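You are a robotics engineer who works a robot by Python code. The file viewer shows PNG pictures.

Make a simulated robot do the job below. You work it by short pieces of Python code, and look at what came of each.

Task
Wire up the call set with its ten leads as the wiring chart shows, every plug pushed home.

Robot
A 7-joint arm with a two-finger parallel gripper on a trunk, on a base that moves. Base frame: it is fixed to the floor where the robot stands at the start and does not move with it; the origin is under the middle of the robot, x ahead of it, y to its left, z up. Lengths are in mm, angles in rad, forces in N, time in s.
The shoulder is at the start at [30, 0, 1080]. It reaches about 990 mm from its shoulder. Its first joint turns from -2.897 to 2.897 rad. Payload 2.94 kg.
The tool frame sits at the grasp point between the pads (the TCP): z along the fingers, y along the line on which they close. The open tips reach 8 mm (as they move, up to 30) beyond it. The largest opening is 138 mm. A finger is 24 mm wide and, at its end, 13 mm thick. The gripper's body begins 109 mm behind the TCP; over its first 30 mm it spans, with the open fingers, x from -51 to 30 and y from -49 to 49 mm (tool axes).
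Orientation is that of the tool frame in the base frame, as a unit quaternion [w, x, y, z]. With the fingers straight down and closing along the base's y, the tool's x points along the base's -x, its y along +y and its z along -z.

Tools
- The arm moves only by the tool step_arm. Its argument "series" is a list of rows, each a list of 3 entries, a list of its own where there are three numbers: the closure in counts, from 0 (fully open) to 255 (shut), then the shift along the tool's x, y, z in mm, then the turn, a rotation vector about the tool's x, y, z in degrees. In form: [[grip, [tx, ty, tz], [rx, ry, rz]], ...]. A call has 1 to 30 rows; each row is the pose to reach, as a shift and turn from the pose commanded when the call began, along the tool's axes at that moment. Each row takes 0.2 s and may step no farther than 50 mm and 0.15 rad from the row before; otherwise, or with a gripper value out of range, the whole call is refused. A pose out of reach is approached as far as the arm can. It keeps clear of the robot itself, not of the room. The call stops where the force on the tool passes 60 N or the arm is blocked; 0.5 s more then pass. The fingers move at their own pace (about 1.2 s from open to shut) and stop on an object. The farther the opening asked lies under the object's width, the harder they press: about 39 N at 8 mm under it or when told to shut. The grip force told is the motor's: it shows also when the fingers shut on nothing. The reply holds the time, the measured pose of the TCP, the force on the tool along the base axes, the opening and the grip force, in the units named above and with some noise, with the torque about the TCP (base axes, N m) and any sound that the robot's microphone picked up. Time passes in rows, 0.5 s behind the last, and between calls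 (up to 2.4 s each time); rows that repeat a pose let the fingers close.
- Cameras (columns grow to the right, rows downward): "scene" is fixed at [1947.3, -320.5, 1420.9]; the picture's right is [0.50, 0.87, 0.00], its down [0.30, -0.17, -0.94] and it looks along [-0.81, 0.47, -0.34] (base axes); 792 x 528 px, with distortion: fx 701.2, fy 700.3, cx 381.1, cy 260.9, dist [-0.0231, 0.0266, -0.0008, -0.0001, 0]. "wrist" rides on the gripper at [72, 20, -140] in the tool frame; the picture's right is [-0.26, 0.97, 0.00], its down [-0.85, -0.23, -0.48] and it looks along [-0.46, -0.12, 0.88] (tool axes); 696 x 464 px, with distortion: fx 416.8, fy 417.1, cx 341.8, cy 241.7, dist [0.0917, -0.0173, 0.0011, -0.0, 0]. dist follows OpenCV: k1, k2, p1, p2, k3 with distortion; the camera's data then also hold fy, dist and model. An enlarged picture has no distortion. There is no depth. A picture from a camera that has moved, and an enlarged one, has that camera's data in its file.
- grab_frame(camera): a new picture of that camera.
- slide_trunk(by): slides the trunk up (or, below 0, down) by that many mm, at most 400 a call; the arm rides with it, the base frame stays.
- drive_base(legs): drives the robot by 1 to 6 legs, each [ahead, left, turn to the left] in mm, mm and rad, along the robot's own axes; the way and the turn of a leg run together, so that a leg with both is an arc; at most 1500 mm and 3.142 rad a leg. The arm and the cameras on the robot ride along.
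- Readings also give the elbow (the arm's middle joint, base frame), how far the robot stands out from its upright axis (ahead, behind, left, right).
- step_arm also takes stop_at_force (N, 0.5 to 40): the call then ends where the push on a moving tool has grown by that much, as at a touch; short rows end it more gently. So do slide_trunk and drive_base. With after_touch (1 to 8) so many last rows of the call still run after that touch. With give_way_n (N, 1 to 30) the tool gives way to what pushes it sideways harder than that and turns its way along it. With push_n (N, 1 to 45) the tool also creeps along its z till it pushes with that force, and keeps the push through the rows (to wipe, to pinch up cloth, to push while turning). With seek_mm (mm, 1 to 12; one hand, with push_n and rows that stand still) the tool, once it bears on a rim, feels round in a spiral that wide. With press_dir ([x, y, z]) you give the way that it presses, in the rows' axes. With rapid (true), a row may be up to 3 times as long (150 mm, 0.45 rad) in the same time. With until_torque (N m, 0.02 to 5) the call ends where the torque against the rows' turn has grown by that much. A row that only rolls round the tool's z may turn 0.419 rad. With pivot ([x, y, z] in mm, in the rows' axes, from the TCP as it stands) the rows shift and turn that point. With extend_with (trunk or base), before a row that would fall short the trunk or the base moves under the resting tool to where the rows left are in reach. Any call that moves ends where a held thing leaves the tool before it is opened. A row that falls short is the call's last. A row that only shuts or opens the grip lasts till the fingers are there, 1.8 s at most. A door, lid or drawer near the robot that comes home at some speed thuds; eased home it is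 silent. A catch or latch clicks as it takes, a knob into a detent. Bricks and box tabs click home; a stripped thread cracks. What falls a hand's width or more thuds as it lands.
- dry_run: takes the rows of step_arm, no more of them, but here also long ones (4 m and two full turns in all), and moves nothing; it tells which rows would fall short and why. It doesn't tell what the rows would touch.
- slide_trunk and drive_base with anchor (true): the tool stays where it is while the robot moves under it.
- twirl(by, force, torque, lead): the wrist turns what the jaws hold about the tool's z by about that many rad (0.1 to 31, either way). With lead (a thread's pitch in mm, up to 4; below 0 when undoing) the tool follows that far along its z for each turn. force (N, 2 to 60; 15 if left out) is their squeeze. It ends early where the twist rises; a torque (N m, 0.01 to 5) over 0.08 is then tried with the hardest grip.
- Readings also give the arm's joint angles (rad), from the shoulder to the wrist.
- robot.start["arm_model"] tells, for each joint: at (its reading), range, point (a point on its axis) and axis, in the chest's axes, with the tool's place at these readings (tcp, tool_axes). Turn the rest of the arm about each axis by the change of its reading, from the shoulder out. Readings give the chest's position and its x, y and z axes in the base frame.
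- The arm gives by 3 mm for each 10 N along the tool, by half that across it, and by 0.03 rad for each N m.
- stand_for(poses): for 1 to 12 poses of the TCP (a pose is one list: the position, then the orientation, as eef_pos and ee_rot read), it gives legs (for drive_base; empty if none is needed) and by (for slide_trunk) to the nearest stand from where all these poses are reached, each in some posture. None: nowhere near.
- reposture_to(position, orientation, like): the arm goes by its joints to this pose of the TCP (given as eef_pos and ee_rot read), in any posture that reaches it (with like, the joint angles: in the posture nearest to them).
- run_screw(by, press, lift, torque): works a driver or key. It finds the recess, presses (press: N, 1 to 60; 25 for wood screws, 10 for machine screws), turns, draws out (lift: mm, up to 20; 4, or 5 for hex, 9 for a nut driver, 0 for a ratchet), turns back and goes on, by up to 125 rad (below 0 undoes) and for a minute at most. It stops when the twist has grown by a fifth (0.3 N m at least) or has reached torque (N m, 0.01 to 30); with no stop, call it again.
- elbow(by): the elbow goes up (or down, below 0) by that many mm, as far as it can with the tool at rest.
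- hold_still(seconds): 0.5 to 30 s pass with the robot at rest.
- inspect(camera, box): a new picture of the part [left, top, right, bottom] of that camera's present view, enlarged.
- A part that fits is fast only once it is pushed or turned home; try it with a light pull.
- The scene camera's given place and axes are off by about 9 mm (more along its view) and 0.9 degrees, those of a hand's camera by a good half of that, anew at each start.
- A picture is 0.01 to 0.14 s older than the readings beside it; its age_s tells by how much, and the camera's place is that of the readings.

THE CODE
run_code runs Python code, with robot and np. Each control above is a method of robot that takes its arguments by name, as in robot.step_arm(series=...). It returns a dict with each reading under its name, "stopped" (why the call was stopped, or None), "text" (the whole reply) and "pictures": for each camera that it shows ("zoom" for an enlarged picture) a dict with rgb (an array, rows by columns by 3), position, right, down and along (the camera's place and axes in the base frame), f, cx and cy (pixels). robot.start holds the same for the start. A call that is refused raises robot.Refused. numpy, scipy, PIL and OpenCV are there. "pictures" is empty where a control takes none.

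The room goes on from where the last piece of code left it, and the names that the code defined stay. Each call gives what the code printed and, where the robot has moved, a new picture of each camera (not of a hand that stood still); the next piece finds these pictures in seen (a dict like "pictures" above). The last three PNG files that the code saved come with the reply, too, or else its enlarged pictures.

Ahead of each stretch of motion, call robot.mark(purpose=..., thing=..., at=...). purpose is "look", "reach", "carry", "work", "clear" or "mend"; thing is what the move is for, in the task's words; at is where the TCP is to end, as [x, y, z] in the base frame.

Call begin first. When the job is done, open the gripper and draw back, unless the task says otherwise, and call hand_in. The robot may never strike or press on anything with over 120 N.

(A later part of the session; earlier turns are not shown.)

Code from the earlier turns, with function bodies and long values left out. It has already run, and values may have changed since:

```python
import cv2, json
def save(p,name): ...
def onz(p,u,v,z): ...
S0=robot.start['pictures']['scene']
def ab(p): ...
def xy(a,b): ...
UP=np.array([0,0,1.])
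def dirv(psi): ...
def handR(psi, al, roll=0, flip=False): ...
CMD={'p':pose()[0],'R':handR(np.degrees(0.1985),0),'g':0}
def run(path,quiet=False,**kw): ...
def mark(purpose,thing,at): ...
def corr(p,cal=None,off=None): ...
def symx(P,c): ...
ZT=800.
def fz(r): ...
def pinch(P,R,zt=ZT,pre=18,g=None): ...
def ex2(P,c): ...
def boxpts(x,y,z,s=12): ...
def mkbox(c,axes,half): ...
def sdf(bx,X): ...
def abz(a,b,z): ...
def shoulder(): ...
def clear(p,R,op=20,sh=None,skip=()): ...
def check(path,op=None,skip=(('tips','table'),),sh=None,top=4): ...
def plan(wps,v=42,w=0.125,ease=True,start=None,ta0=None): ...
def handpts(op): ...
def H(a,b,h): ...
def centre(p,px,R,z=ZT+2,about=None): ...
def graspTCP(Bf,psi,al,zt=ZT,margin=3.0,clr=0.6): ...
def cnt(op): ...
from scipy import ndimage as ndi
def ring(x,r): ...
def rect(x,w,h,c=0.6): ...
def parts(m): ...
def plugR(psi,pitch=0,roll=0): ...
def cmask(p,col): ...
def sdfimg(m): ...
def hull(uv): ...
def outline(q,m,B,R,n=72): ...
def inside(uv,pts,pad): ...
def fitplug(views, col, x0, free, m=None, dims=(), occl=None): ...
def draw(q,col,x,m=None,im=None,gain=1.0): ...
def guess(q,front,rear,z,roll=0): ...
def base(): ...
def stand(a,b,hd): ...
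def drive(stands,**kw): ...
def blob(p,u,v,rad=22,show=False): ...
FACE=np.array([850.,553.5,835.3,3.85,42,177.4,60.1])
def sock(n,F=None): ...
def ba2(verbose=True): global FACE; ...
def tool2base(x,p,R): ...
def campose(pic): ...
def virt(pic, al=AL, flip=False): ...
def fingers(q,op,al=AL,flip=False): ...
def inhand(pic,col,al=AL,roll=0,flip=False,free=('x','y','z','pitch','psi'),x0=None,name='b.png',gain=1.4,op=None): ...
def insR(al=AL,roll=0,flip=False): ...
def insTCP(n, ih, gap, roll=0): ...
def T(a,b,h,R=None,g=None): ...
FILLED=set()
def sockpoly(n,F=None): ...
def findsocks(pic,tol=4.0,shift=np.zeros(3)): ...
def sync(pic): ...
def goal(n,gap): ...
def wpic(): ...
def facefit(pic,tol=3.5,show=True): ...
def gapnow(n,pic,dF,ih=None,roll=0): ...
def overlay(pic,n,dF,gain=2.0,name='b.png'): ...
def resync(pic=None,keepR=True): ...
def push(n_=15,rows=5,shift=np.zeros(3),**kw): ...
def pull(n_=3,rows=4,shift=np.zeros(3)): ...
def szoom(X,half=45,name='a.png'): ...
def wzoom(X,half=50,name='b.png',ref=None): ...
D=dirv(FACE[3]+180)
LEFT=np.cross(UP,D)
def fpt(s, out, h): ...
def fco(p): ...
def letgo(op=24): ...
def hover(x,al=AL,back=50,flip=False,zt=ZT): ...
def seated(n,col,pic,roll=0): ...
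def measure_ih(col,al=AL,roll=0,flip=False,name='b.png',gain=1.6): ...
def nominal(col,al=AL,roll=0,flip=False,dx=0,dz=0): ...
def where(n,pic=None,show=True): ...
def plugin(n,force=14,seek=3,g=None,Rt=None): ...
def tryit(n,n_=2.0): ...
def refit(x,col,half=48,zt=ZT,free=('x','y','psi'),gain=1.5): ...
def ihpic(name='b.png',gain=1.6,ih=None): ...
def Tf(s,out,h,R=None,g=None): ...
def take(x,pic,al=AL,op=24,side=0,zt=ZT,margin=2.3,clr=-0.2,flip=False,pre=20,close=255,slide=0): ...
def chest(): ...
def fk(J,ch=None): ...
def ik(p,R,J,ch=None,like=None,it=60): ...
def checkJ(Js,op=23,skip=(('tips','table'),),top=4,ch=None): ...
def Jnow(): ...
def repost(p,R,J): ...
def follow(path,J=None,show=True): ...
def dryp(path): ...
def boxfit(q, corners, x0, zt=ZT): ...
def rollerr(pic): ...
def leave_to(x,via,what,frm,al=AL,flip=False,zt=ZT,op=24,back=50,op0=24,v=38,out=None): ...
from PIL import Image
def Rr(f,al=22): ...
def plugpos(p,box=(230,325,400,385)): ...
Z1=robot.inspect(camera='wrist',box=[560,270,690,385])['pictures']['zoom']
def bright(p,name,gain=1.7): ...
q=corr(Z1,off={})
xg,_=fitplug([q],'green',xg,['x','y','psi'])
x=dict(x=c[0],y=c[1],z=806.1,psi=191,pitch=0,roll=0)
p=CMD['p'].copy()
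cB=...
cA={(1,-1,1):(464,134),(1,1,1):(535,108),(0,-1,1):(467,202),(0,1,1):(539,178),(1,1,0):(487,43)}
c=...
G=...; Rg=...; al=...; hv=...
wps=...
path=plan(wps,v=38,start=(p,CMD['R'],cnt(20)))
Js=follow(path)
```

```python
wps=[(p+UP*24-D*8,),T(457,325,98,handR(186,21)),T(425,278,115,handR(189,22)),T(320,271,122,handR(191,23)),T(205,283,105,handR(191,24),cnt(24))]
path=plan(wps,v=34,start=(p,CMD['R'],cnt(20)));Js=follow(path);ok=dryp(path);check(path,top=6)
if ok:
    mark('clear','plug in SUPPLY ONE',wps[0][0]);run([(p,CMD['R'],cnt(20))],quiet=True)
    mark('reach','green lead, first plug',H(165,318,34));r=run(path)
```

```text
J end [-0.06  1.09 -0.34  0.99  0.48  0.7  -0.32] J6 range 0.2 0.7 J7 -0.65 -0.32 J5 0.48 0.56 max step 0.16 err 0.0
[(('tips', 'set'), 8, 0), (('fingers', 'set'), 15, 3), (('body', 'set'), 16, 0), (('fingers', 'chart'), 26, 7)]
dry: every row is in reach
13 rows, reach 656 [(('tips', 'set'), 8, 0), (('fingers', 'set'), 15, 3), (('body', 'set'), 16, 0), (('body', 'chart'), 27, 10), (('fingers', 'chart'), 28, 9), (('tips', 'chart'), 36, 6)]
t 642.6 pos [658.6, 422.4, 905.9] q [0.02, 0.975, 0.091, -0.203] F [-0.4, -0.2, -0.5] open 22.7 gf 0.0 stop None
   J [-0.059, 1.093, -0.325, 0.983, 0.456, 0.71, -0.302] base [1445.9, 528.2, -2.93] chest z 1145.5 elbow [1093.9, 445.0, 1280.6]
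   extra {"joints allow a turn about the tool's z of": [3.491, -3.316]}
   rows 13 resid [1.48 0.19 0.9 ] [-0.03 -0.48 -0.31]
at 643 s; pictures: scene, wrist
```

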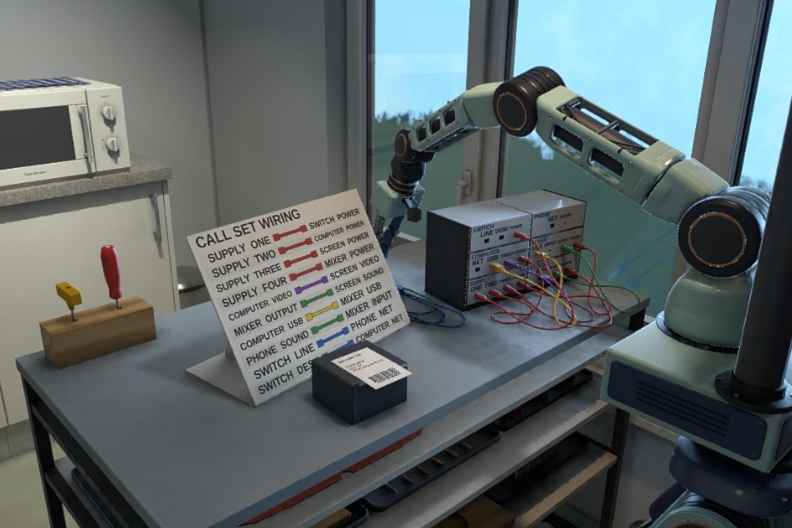

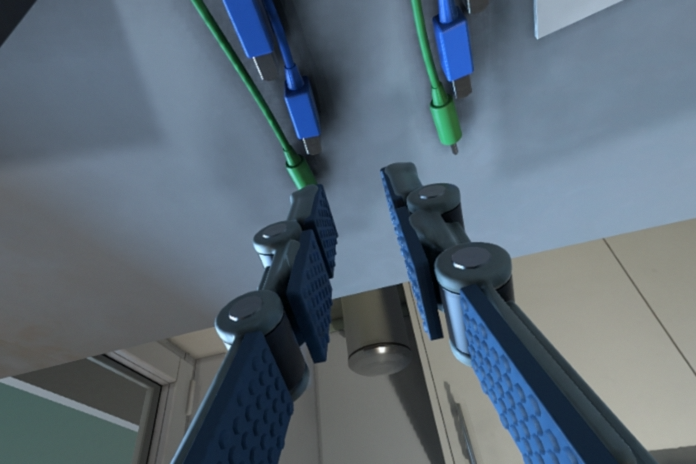

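```python
Z1=robot.inspect(camera='wrist',box=[235,105,370,195])['pictures']['zoom']
Z2=robot.inspect(camera='wrist',box=[190,0,370,120])['pictures']['zoom']
Z3=robot.inspect(camera='wrist',box=[355,0,595,160])['pictures']['zoom']
bright(Z1,'a.png',1.4);bright(Z2,'b.png',1.4);bright(Z3,'c.png',1.4)
```

```text
at 643 s; pictures: a.png, b.png, c.png
```

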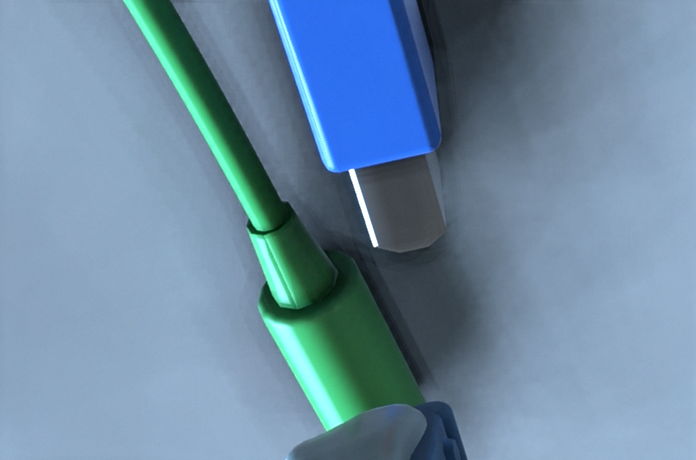

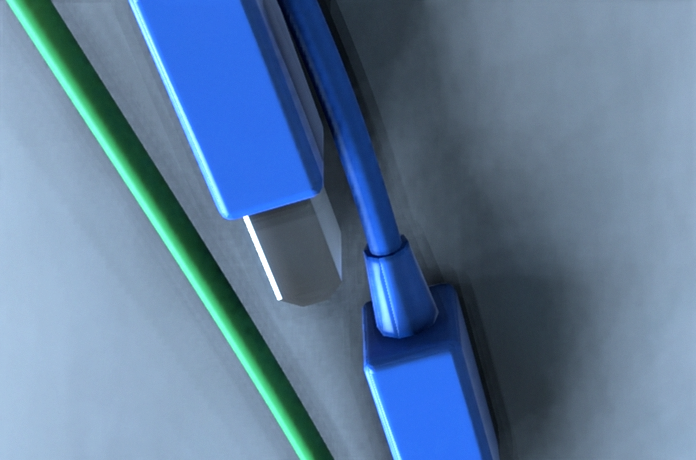

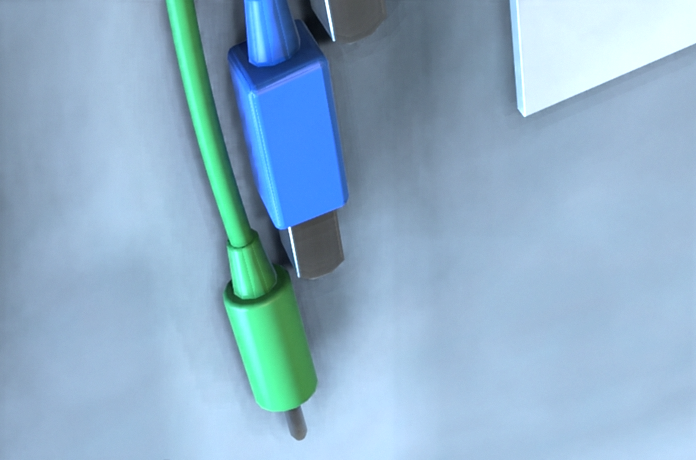

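```python
q1=corr(Z1,off={});q2=corr(Z2,off={});q3=corr(Z3,off={})
x=guess(q1,(400,450),(310,290),806.1)
x,_=fitplug([q1],'green',x,['x','y','psi'],occl=[lambda pts:pts[:,1]>395]);print('green',ab([x['x'],x['y']]),ab(np.array([x['x'],x['y'],0])-dirv(x['psi'])*25.7))
Image.fromarray(draw(q1,'green',x,gain=1.4)).save('a.png')
c={(1,-1,1):(252,88),(1,1,1):(327,56),(0,-1,1):(278,231),(0,1,1):(350,203),(1,-1,0):(228,50),(1,1,0):(301,19)}
v=boxfit(q3,c,guess(q3,c[(0,1,1)],c[(1,1,1)],815));print(ab(v[:2]))
c={(1,-1,1):(365,370),(1,1,1):(460,345),(1,-1,0):(362,306),(1,1,0):(453,282)}
print([ab(onz(q2,*uv,800+14.5*k[2])).round(1) for k,uv in c.items()])
print('B front',[ab(onz(q1,*uv,814.5)).round(1) for uv in [(326,175),(443,148)]],'tip',[ab(onz(q1,*uv,812.5)).round(1) for uv in [(375,248),(440,232)]])
print('A front',[ab(onz(q2,*uv,814.5)).round(1) for uv in [(222,221),(323,193)]],'tip',[ab(onz(q2,*uv,812.5)).round(1) for uv in [(280,301),(335,286)]])
for al in (20,22,24,26):
    hv,Rg,G=hover(x,al,50)
    print('al',al,ab(G).round(),ab(hv).round());check([(hv,Rg,cnt(24)),(G,Rg,cnt(24))]);dryp([(hv,Rg,cnt(24)),(G,Rg,cnt(24))])
```

```text
green {'x': 585.3, 'y': 442.0, 'z': 806.1, 'psi': -165.7, 'pitch': 0.0, 'roll': 0.0} {} median err 0.03, inliers 100%
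green [138.61 316.71] [164.28 317.99]
x,y,psi,L,width,height [ 655.56  361.84 -161.85   25.49   11.66   13.3 ] rms 1.0
[191.45 224.14]
[array([208.4, 307.2]), array([208. , 295.2]), array([208.5, 307.3]), array([208. , 295.3])]
B front [array([184.1, 309.1]), array([183.4, 296.9])] tip [array([172. , 307.7]), array([171.8, 300.6])]
A front [array([230.9, 315.8]), array([230.5, 303.9])] tip [array([218.9, 313.9]), array([218.7, 307.1])]
al 20 [162. 318.] [170. 318.]
2 rows, reach 723 [(('cam', 'set'), 21, 0), (('fingers', 'table'), 26, 1), (('neck', 'set'), 26, 1), (('body', 'set'), 36, 1)]
dry: would fall short: row 2 (row 2: the arm is stretched; short by 51.0 mm and 0.0 rad; no clear posture reaches the last pose from here; it does with the base 100.0 mm ahead and 0.0 to the left; it does with the tool turned by [-0.122, 0.506, 0.0] rad about the base axes; with extend_with the robot looks for a place from which the rows are in reach)
al 22 [163. 318.] [172. 318.]
2 rows, reach 713 [(('neck', 'set'), 19, 1), (('cam', 'set'), 20, 0), (('fingers', 'table'), 25, 1), (('body', 'set'), 30, 1)]
dry: would fall short: row 2 (row 2: the arm is stretched; short by 10.0 mm and 0.0 rad; another posture of the arm reaches the last pose; with extend_with the robot looks for a place from which the rows are in reach)
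al 24 [163. 318.] [174. 318.]
2 rows, reach 704 [(('neck', 'set'), 11, 1), (('cam', 'set'), 18, 0), (('body', 'set'), 24, 1), (('fingers', 'table'), 25, 1)]
dry: every row is in reach
al 26 [164. 318.] [175. 319.]
2 rows, reach 696 [(('neck', 'set'), 3, 1), (('cam', 'set'), 16, 0), (('body', 'set'), 18, 1), (('fingers', 'table'), 24, 1)]
dry: every row is in reach
at 643 s; pictures: scene, wrist, a.png
```

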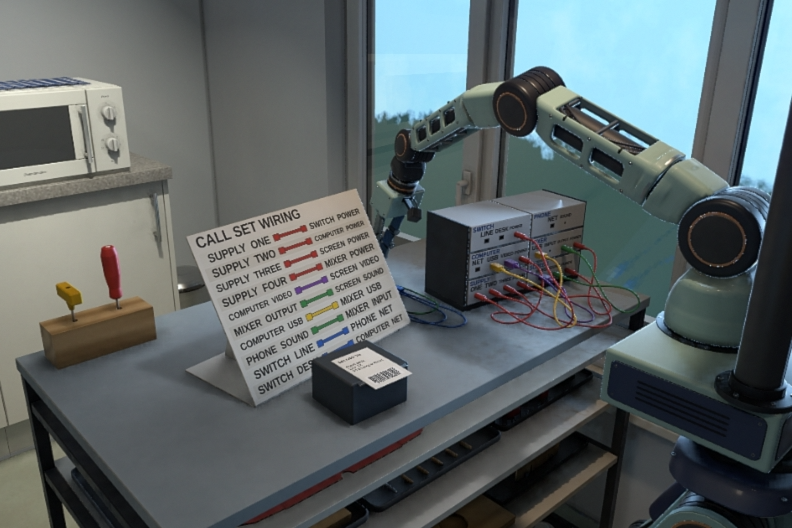

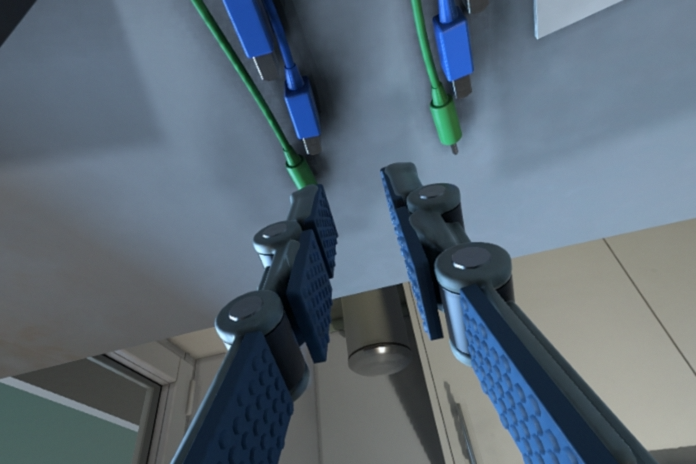

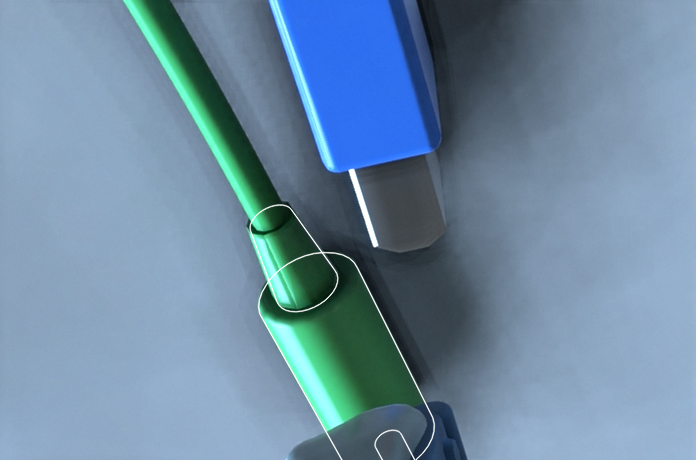

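```python
al=24.3
R=handR(x['psi'],al);G=graspTCP([x['x'],x['y'],0],x['psi'],al,ZT,2.3,-0.2)
pic=resync();CMD['R']=campose(pic)[1]
hv=G+UP*32
path=plan([T(178,297,92),(hv,R,cnt(22))],v=24);Js=follow(path+[(G,R,cnt(22))]);check(path+[(G,R,cnt(22))],top=5)
if dryp(path+[(G,R,cnt(22))]):
    mark('reach','green lead, first plug',G);r=run(path)
    x,Vw=refit(x,'green');print(ab([x['x'],x['y']]))
```

```text
J end [ 0.07  1.43 -0.3   0.5   0.46  0.83 -0.34] J6 range 0.72 0.86 J7 -0.34 -0.27 J5 0.45 0.46 max step 0.13 err 0.0001
[(('neck', 'set'), 9, 6), (('cam', 'set'), 19, 6), (('body', 'set'), 20, 0), (('fingers', 'table'), 24, 6)]
7 rows, reach 703 [(('neck', 'set'), 9, 6), (('cam', 'set'), 19, 6), (('body', 'set'), 20, 0), (('fingers', 'table'), 24, 6), (('body', 'chart'), 31, 0)]
dry: every row is in reach
t 644.3 pos [609.3, 448.3, 862.6] q [0.025, 0.97, 0.121, -0.21] F [1.0, -0.3, -0.2] open 20.5 gf 0.1 stop None
   J [0.066, 1.367, -0.297, 0.541, 0.449, 0.852, -0.339] base [1445.9, 528.2, -2.93] chest z 1145.4 elbow [1060.7, 480.4, 1186.9]
   extra {"joints allow a turn about the tool's z of": [3.491, -2.793]}
   rows 6 resid [-0.6  -0.   -0.93] [ 0.1   0.14 -0.12]
green {'x': 585.9, 'y': 442.1, 'z': 806.1, 'psi': -165.5, 'pitch': 0.0, 'roll': 0.0} {} median err 0.10, inliers 100%
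[139.2  316.68]
at 644 s; pictures: scene, wrist, b.png
```

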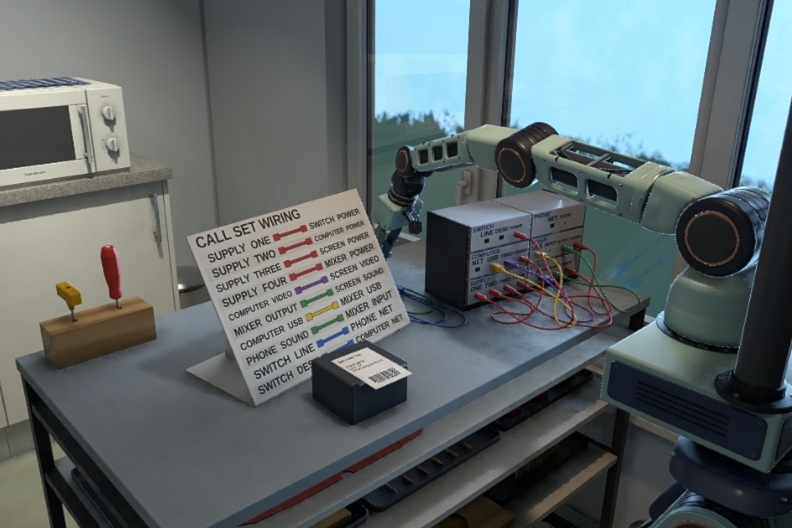

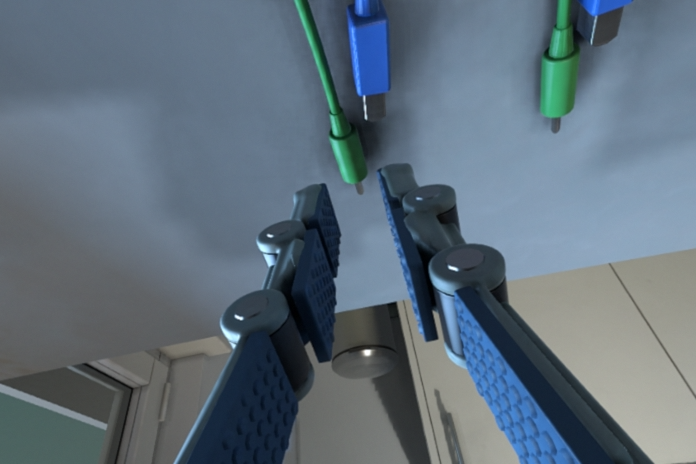

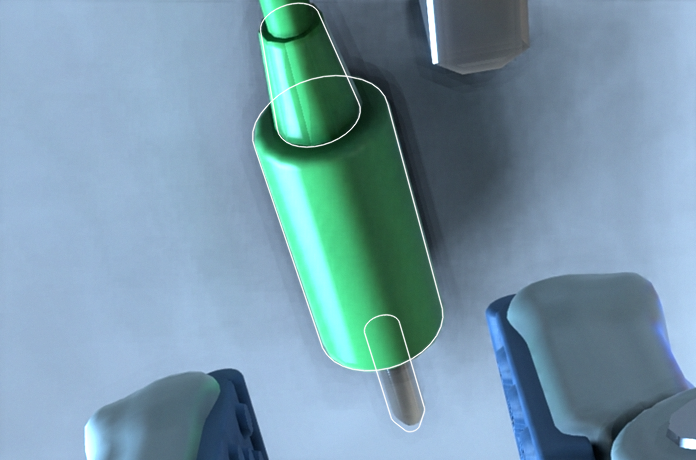

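```python
CMD['R']=campose(Vw)[1]
r=take(x,Vw,al=al,op=22,pre=16); IH=nominal('green',al=al,dx=0.8)
ihpic('b.png')
```

```text
down [ 1.43 -0.25  1.07] [0.3, -0.2, 0.2] 20.5
gripped: opening 12.6 force [-0.1, 0.25, 0.36]
at 646 s; pictures: scene, wrist, b.png
```

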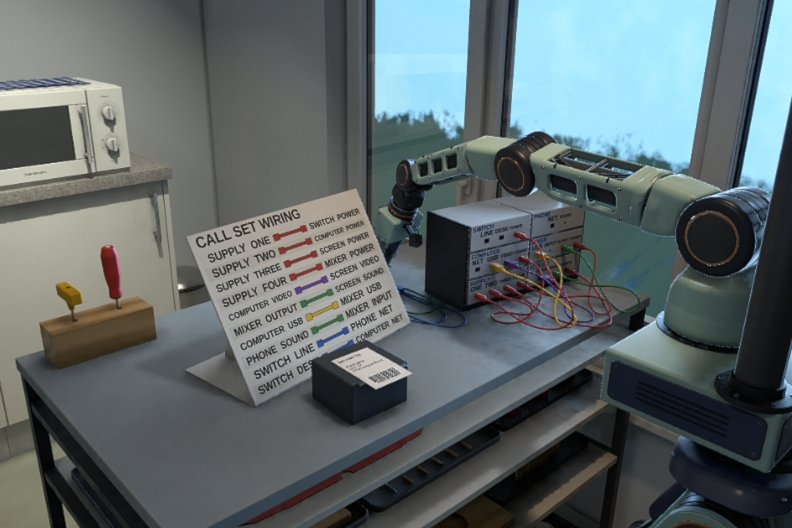

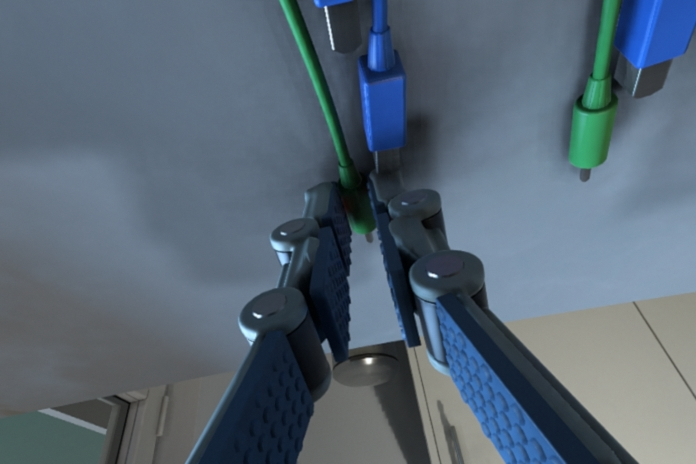

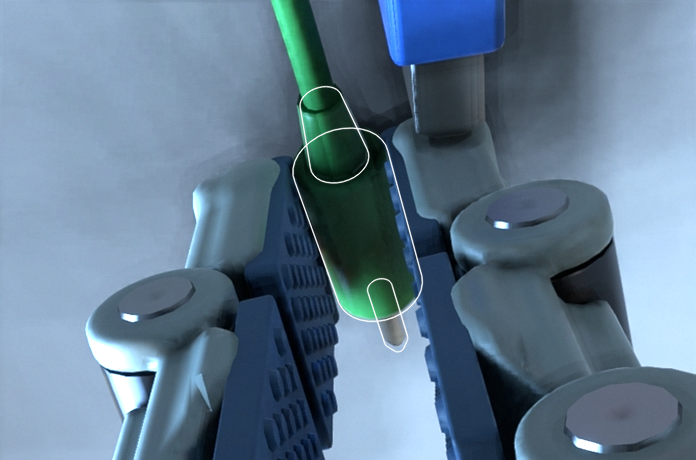

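```python
psi0=x['psi']%360;AG=al
def Rr(f,al=AG): return handR(psi0+(FACE[3]+180-psi0)*f,al)
p0=CMD['p'].copy();print(ab(p0))
wps=[(p0+UP*30+D*1,),T(166,305,130,Rr(0,26)),T(180,283,260,Rr(0,36)),T(190,262,390,Rr(0,47)),T(205,257,490,Rr(0,53)),T(260,262,528,Rr(0,51)),T(330,262,530,Rr(0.3,46))]
path=plan(wps,v=32,ta0=5);Js=follow(path);check(path);print(len(path))
P=insTCP('MINPUT',IH,32)
if dryp(path) and Js[:,5].min()>0.15:
    mark('carry','green lead, first plug to MIXER INPUT',P);r=run(path)
```

```text
[164.5  317.99]
J end [-0.26  0.19 -0.41  1.42  0.21  0.75 -0.2 ] J6 range 0.57 0.86 J7 -0.42 -0.2 J5 0.21 0.48 max step 0.1 err 0.0001
[(('neck', 'set'), 11, 0), (('cam', 'set'), 19, 1), (('body', 'set'), 22, 0), (('fingers', 'table'), 27, 0)]
24 rows, reach 702 [(('neck', 'set'), 11, 0), (('cam', 'set'), 19, 1), (('body', 'set'), 22, 0), (('fingers', 'table'), 27, 0)]
24
dry: every row is in reach
t 651.4 pos [785.0, 427.9, 1332.4] q [0.04, 0.915, 0.09, -0.391] F [0.2, 0.0, 0.5] open 12.6 gf 38.8 stop None
   J [-0.25, 0.18, -0.403, 1.429, 0.218, 0.75, -0.202] base [1445.9, 528.2, -2.93] chest z 1145.0 elbow [1327.6, 495.2, 1491.3]
   extra {"joints allow a turn about the tool's z of": [3.665, -2.967]}
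   rows 24 resid [1.2  1.39 2.4 ] [-0.22  0.25  0.01]
at 652 s; pictures: scene, wrist
```

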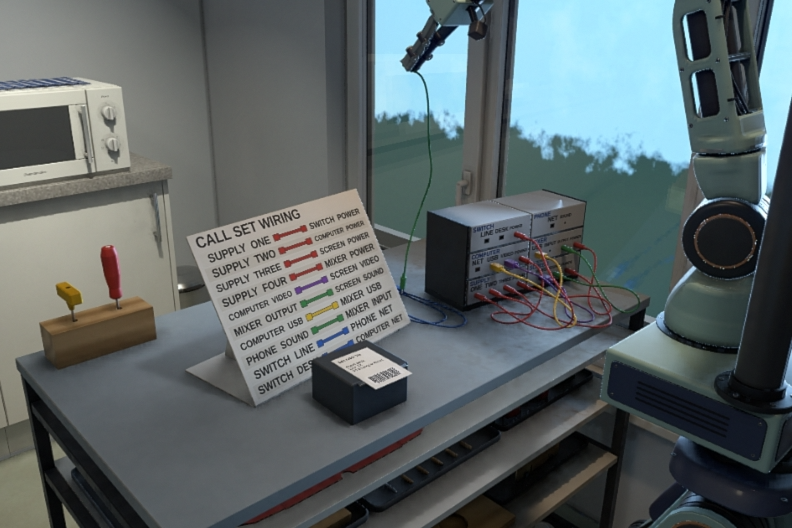

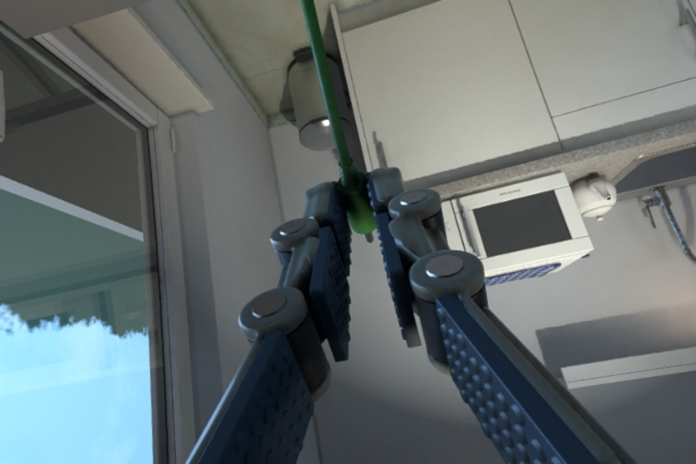

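```python
def hangpos(p,col,box):
    m=cmask(p,col)[box[1]:box[3],box[0]:box[2]]
    v,u=np.nonzero(m)
    if len(v)<5: return None
    k=v>v.max()-12
    return int(u[k].mean()+box[0]),int(v.max()+box[1])
last=[]
for i in range(30):
    p=robot.grab_frame(camera='scene')['pictures']['scene'];last.append(hangpos(p,'green',(385,262,480,320)))
    if len(last)>=4 and None not in last[-4:] and np.ptp(np.array(last[-4:]),axis=0).max()<=3: break
print(last);save(p,'a.png')
```

```text
[(418, 290), (418, 290), (418, 290), (418, 290)]
at 655 s; pictures: a.png
```

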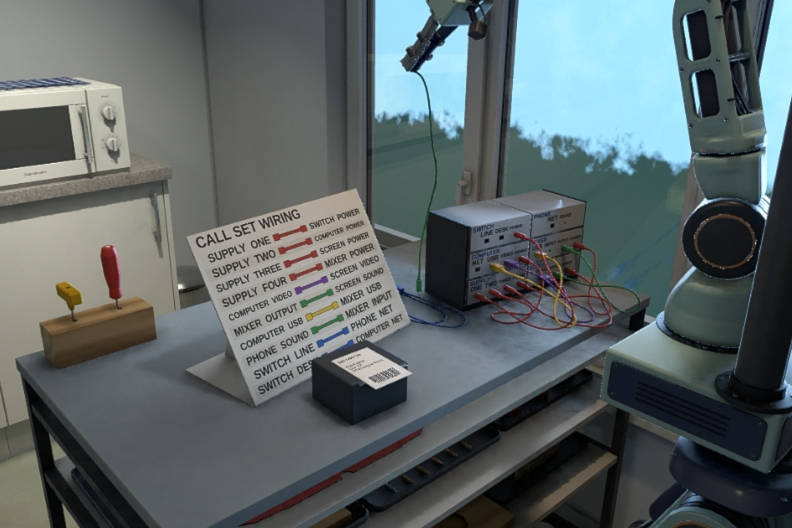

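```python
for h in (30,40,50,60): print(h,ab(onz(corr(S0),418,291,ZT+h)).round())
pic=resync();CMD['R']=campose(pic)[1]
P=insTCP('MINPUT',IH,32);print(ab(P),P[2]-ZT)
wps=[T(420,250,525,Rr(0.5,38)),T(468,243,480,Rr(0.8,31)),T(495,265,405,Rr(1,26)),T(510,360,300,Rr(1)),T(520,490,232,Rr(1)),(P+UP*55-D*10+LEFT*10,Rr(1)),(P,insR(AG))]
path=plan(wps,v=36,ta0=6);Js=follow(path);check(path);print(len(path));dryp(path);print(Js[:,5])
```

```text
30 [315. 300.]
40 [332. 283.]
50 [348. 266.]
60 [365. 249.]
[509.53 576.94] 122.02263844370475
J end [ 0.48  0.65 -0.37  1.84  1.01  0.54 -1.45] J6 range 0.54 0.96 J7 -1.45 0.17 J5 -0.11 1.01 max step 0.18 err 0.0
[(('tips', 'set'), 35, 25), (('fingers', 'set'), 44, 25), (('body', 'set'), 72, 25), (('fingers', 'table'), 114, 25)]
26 rows, reach 579 [(('tips', 'set'), 35, 25), (('fingers', 'set'), 44, 25), (('body', 'set'), 72, 25), (('fingers', 'table'), 114, 25)]
26
dry: every row is in reach
[0.75 0.76 0.78 0.81 0.86 0.93 0.96 0.95 0.92 0.87 0.8  0.73 0.67 0.62 0.59 0.58 0.58 0.59 0.6  0.62 0.62 0.6  0.58 0.56 0.55 0.54]
at 655 s; pictures: scene, wrist
```

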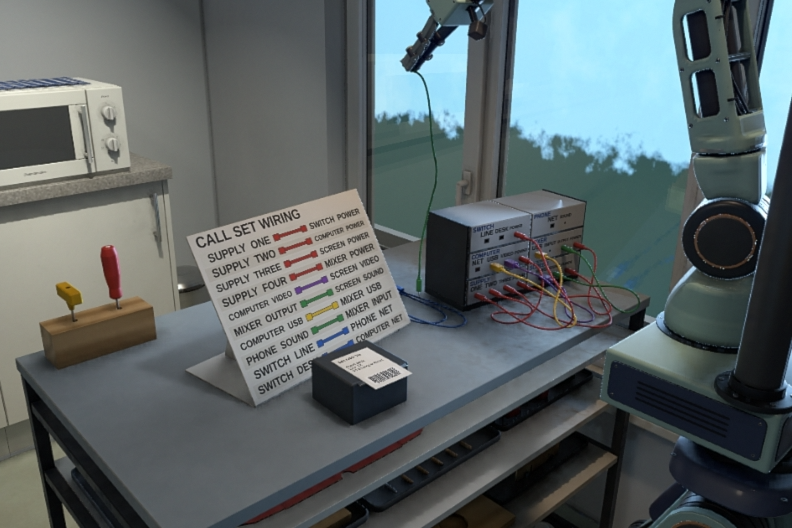

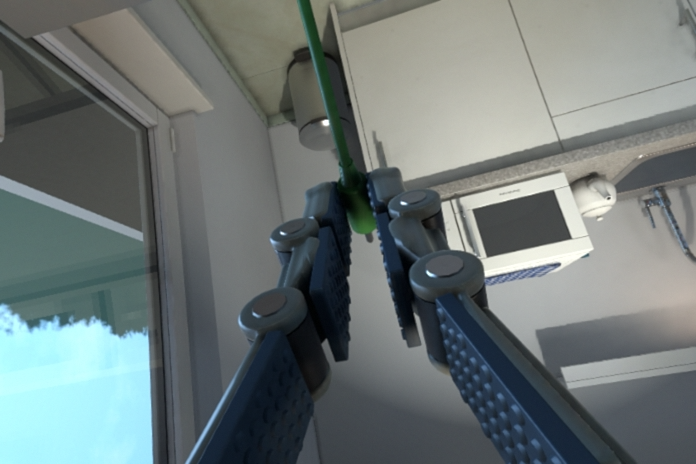

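```python
wps=[T(435,250,528,Rr(0.5,37)),T(482,243,485,Rr(0.8,30)),T(500,265,405,Rr(1,26)),T(512,360,300,Rr(1)),T(520,490,232,Rr(1)),(P+UP*55-D*10+LEFT*10,Rr(1)),(P,insR(AG))]
path=plan(wps,v=36,ta0=6);Js=follow(path)
if dryp(path) and Js[:,5].min()>0.15:
    r=run(path);g,pic=where('MINPUT');print(rollerr(pic));ihpic('b.png')
```

```text
J end [ 0.48  0.65 -0.37  1.84  1.01  0.54 -1.45] J6 range 0.54 0.99 J7 -1.45 0.17 J5 -0.11 1.01 max step 0.19 err 0.0001
[(('tips', 'set'), 35, 25), (('fingers', 'set'), 44, 25), (('body', 'set'), 72, 25), (('fingers', 'table'), 114, 25)]
dry: every row is in reach
t 660.5 pos [902.8, 771.3, 924.3] q [0.005, 0.978, 0.031, -0.208] F [0.4, -0.2, -0.1] open 12.6 gf 38.6 stop None
   J [0.48, 0.63, -0.37, 1.862, 0.998, 0.534, -1.443] base [1445.9, 528.2, -2.93] chest z 1145.7 elbow [1192.9, 597.5, 1416.3]
   extra {"joints allow a turn about the tool's z of": [4.538, -3.316]}
   rows 26 resid [5.74 0.43 2.28] [ 0.2  -0.28 -0.32]
face shift (in,left,up) [-2.06 -0.27 -0.8 ] ['MINPUT', 'PNET'] max px 0.09
gap,left,up [36.7   0.19  2.42]
[ 0.27 -0.36 -0.22]
at 660 s; pictures: scene, wrist, b.png
```

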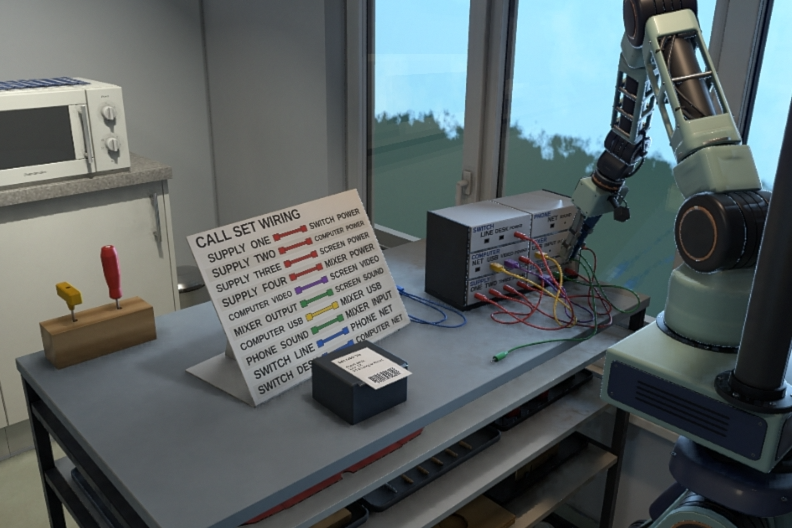

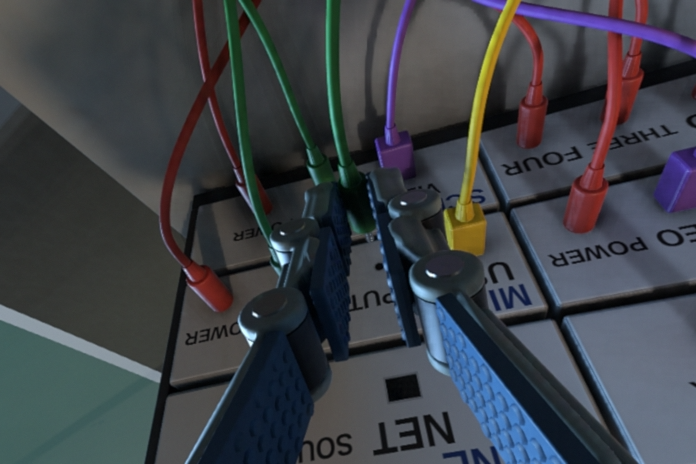

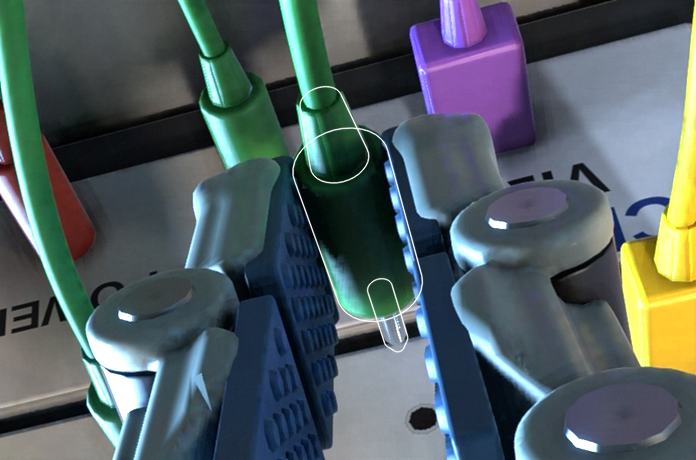

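```python
CMD['R']=campose(pic)[1];CMD['p']=campose(pic)[0]
r,g=plugin('MINPUT',g=g,force=14,Rt=insR(AG))
if 'snap' in r['text'] or g[0]<2.5:
    r,g=tryit('MINPUT')
X=onz(corr(S0),501,356,806);print(ab(X))
V=szoom(X,22,'a.png')
```

```text
t 665.3 F [3.3, 0.1, 1.2] ['heard: snap', 'stopped in row 5: it sank and bears again, or is held from two sides; the commanded pose is now the measured one']
too few sockets ['PNET']
gap,left,up [0.45 0.16 1.08]
pull: F [-2.4, 0.3, 0.3] [-2.71, 0.94, -0.31] None
too few sockets ['PNET']
gap,left,up [1.07 0.72 0.84]
[600.48 237.33]
at 666 s; pictures: scene, wrist, a.png
```

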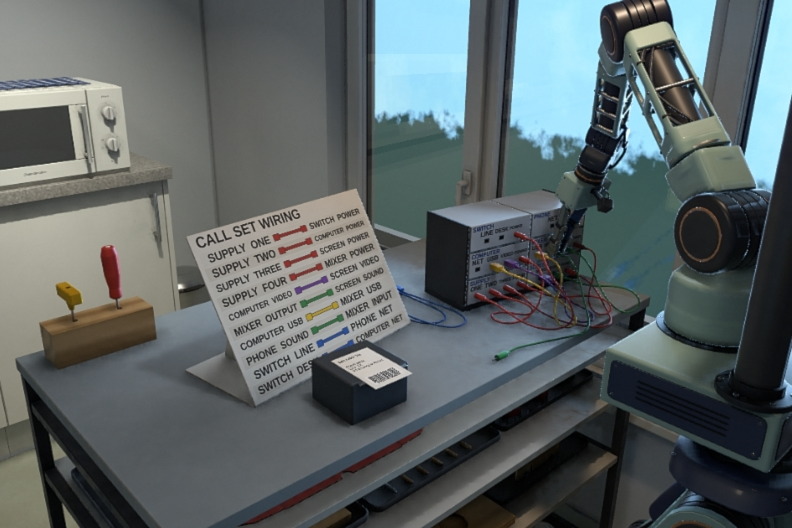

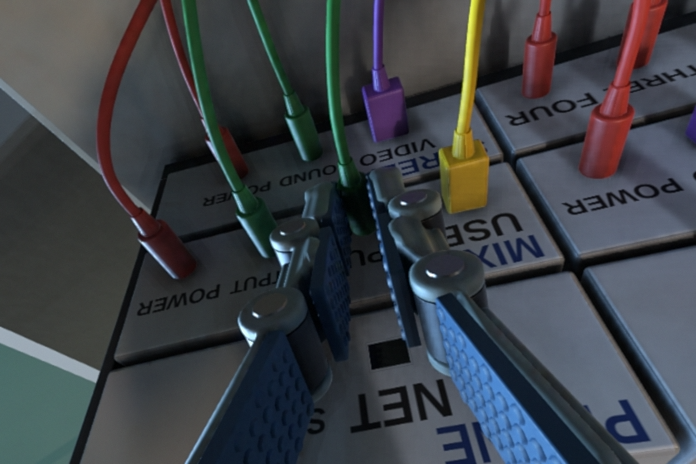

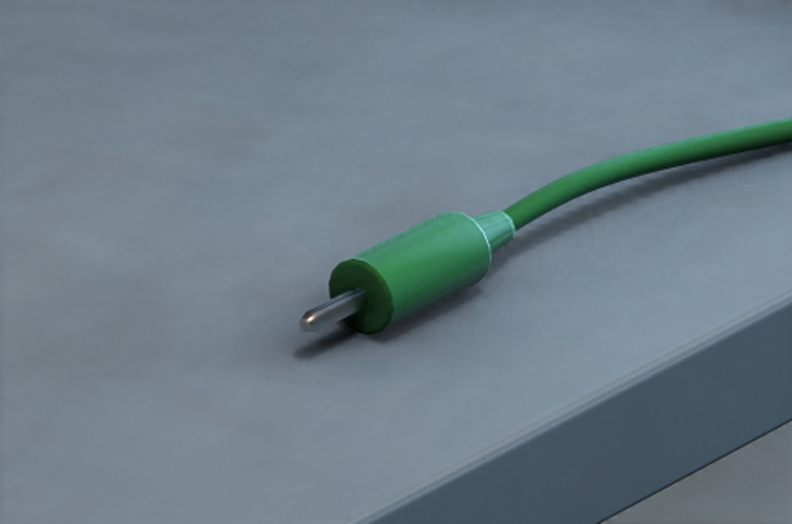

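```python
FILLED.add('MINPUT')
q=corr(V);x=guess(q,(361,296),(468,247),806.1);x,_=fitplug([q],'green',x,['x','y','psi'])
print(ab([x['x'],x['y']]))
psi1=x['psi']%360
via=[(fpt(200,70,205),handR(184+(psi1-184)*0.08,23)),(H(535,440,225),handR(184+(psi1-184)*0.45,22)),(H(580,320,160),handR(184+(psi1-184)*0.85,22))]
r=leave_to(x,via,'green lead, second plug','MIXER INPUT',op0=22)
if r: x,Vw=refit(x,'green')
```

```text
green {'x': 1056.4, 'y': 443.9, 'z': 806.1, 'psi': -78.3, 'pitch': 0.0, 'roll': 0.0} {} median err 0.17, inliers 63%
[600.62 224.82]
J end [ 0.32  0.67 -0.    2.16  0.73  0.56 -2.56] J6 range 0.56 0.92 J7 -2.56 -1.23 J5 0.6 0.87 max step 0.12 err 0.0
[(('tips', 'set'), 11, 0), (('fingers', 'set'), 18, 0), (('fingers', 'table'), 25, 18), (('body', 'set'), 57, 0)]
dry: every row is in reach
t 670.9 pos [1050.6, 477.0, 882.9] q [0.15, 0.619, 0.762, -0.119] F [0.0, -0.3, -0.6] open 22.4 gf 0.0 stop None
   J [0.316, 0.541, -0.038, 2.168, 0.634, 0.677, -2.463] base [1445.9, 528.2, -2.93] chest z 1145.4 elbow [1205.2, 545.7, 1438.7]
   extra {"joints allow a turn about the tool's z of": [5.934, -2.094]}
   rows 18 resid [0.97 0.26 2.37] [-0.02 -0.26  0.2 ]
green {'x': 1056.2, 'y': 446.7, 'z': 806.1, 'psi': -77.7, 'pitch': 0.0, 'roll': 0.0} {} median err 0.10, inliers 100%
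at 671 s; pictures: scene, wrist, b.png
```

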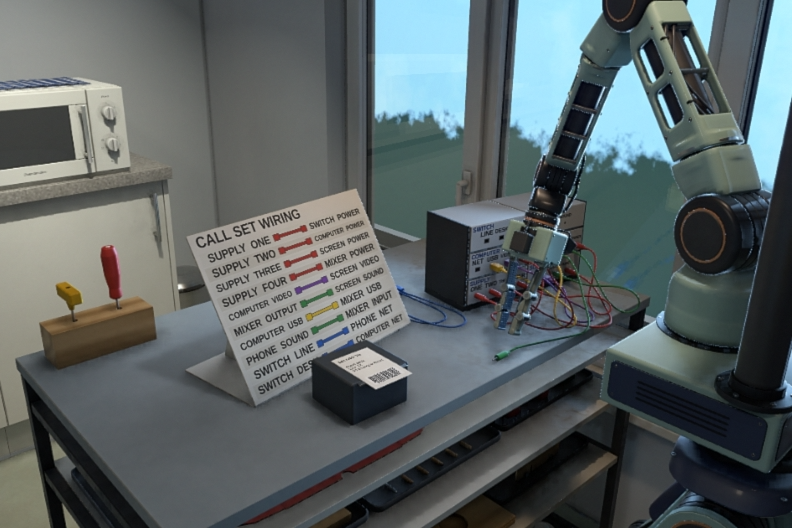

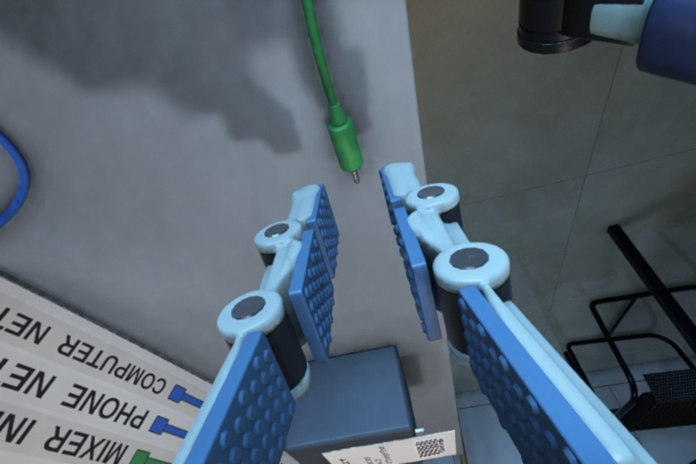

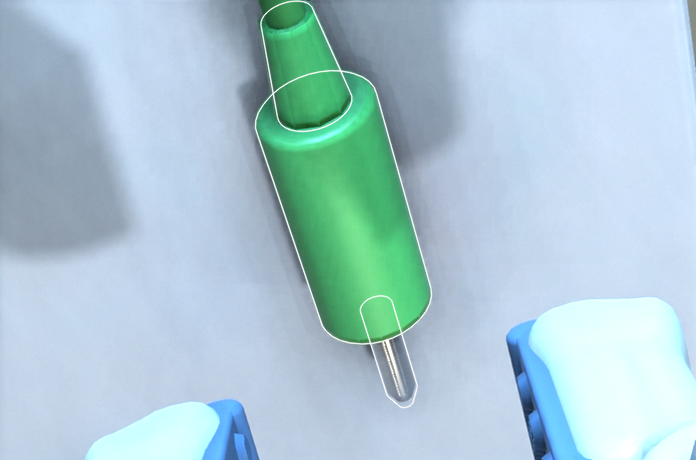

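```python
CMD['R']=campose(Vw)[1]
r=take(x,Vw,op=24); IH=nominal('green',dx=0.8)
assert 11<r['opening']<14
psi0=x['psi']%360;AG=22
def Rr(f,al=22): return handR(psi0+(FACE[3]+180-psi0)*f,al)
P=insTCP('PSOUND',IH,32);print(ab(P),P[2]-ZT)
p0=CMD['p'].copy()
wps=[(p0+UP*28,Rr(0.02)),T(582,330,165,Rr(0.3)),T(550,480,235,Rr(0.75)),T(527,590,215,Rr(1)),(P,insR())]
path=plan(wps,v=36);Js=follow(path)
if dryp(path) and Js[:,5].min()>0.15:
    mark('carry','green lead, second plug to PHONE SOUND',P)
    r=run(path);g,pic=where('PSOUND');print(rollerr(pic));ihpic('b.png')
```

```text
down [1.   0.16 0.65] [0.2, 0.1, 0.1] 22.4
gripped: opening 12.5 force [0.02, -0.1, -0.32]
[514.17 618.69] 182.00901538585606
J end [ 0.48  0.62 -0.47  1.68  0.8   0.74 -1.25] J6 range 0.58 0.82 J7 -2.54 -1.2 J5 0.65 0.8 max step 0.1 err 0.0
[(('fingers', 'table'), 33, 0), (('tips', 'set'), 35, 18), (('fingers', 'set'), 43, 18), (('body', 'wall'), 104, 18)]
dry: every row is in reach
t 677.3 pos [894.2, 812.8, 982.7] q [0.006, 0.981, 0.032, -0.192] F [0.1, -0.3, 0.8] open 12.5 gf 38.8 stop None
   J [0.497, 0.614, -0.445, 1.684, 0.789, 0.731, -1.25] base [1445.9, 528.2, -2.93] chest z 1145.9 elbow [1198.8, 602.1, 1421.4]
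   extra {"joints allow a turn about the tool's z of": [4.538, -3.142]}
   rows 19 resid [0.89 0.09 0.69] [ 0.02  0.15 -0.18]
too few sockets ['PSOUND']
gap,left,up [32.08 -1.47  1.03]
[-0.08  0.19 -0.05]
at 677 s; pictures: scene, wrist, b.png
```

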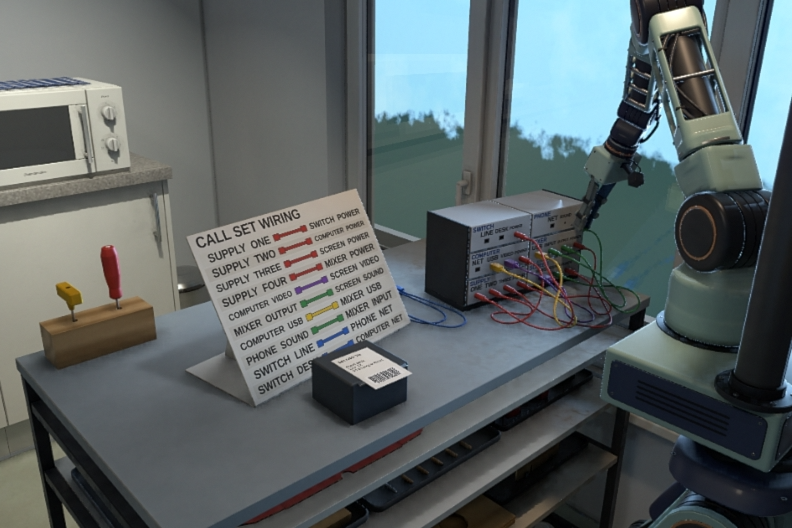

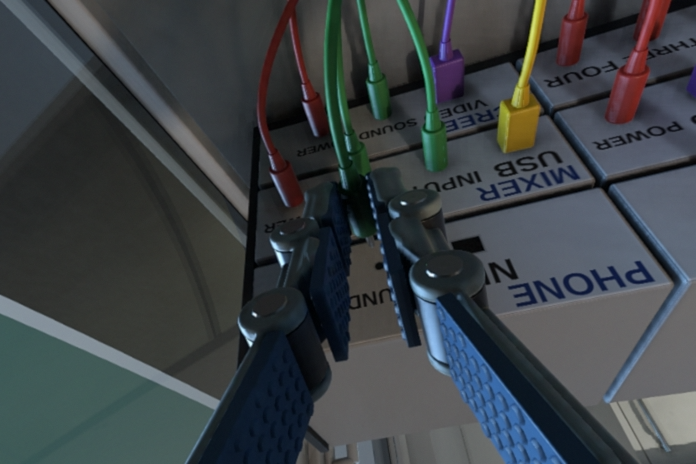

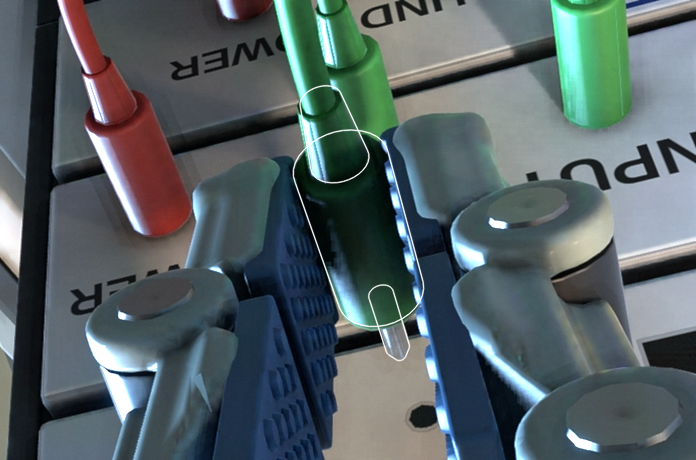

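```python
print(where.last, where.last@D, where.last@LEFT)
Vz=robot.inspect(camera='wrist',box=[280,130,430,280])['pictures']['zoom'];qz=corr(Vz,off={})
def onface(q,u,v,n,din=-1.7):
    ray=q['along']+q['right']*(u-q['cx'])/q['f']+q['down']*(v-q['cy'])/q['f'];S=sock(n)+D*din
    t=((S-q['position'])@D)/(ray@D);return q['position']+ray*t-sock(n)
g_=cv2.cvtColor(Vz['rgb'],cv2.COLOR_RGB2GRAY)[395:437,400:440].astype(float);m=g_<(g_.min()+np.median(g_))/2
lab,n_=ndi.label(m);k=lab[21,22];vv,uu=np.nonzero(lab==k);print(uu.mean()+400,vv.mean()+395,len(uu))
for din in (-1,-2):
    dF=onface(qz,422,416,'PSOUND',din);print(dF@D,dF@LEFT,dF[2],gapnow('PSOUND',pic,dF))
```

```text
[ 1.   0.  -0.8] -0.9976743682418608 0.0681605087510636
423.2186234817814 416.04655870445345 494
-1.000000000000043 -1.0548683625213955 -1.2857737985532367 [32.08 -0.35  1.51]
-1.9999999999999931 -0.9910779170683267 -0.5568248243893095 [31.08 -0.41  0.78]
at 677 s; pictures: 558_zoom.png
```

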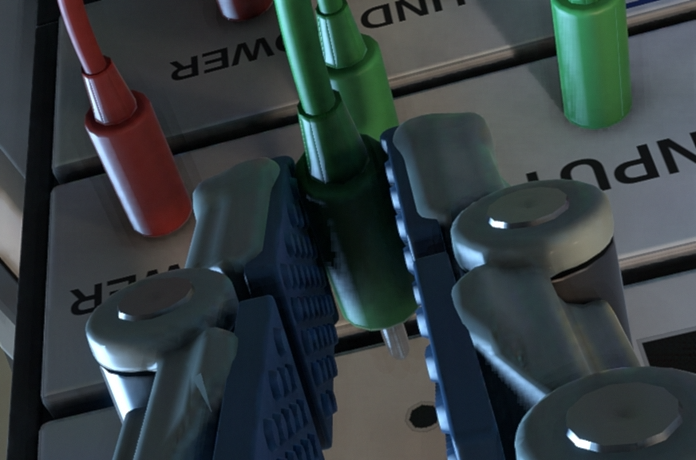

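```python
dF=onface(qz,423,416,'PSOUND',-1.7);where.last=dF;g=gapnow('PSOUND',pic,dF);print(g)
CMD['R']=campose(pic)[1];CMD['p']=campose(pic)[0]
r,g=plugin('PSOUND',g=g,force=14,Rt=insR(22))
if 'snap' in r['text'] or g[0]<2.5:
    r,g=tryit('PSOUND')
V=szoom(H(330,290,5),45,'a.png')
```

```text
[31.38 -0.55  0.96]
t 682.7 F [3.0, -0.7, 2.5] ['heard: snap', 'stopped in row 5: it sank and bears again, or is held from two sides; the commanded pose is now the measured one']
too few sockets ['PNET']
gap,left,up [0.55 0.01 0.31]
pull: F [-2.5, -0.5, -0.3] [-1.88, -0.24, 0.65] None
too few sockets ['PNET']
gap,left,up [ 1.17 -0.26  1.89]
at 684 s; pictures: scene, wrist, a.png
```

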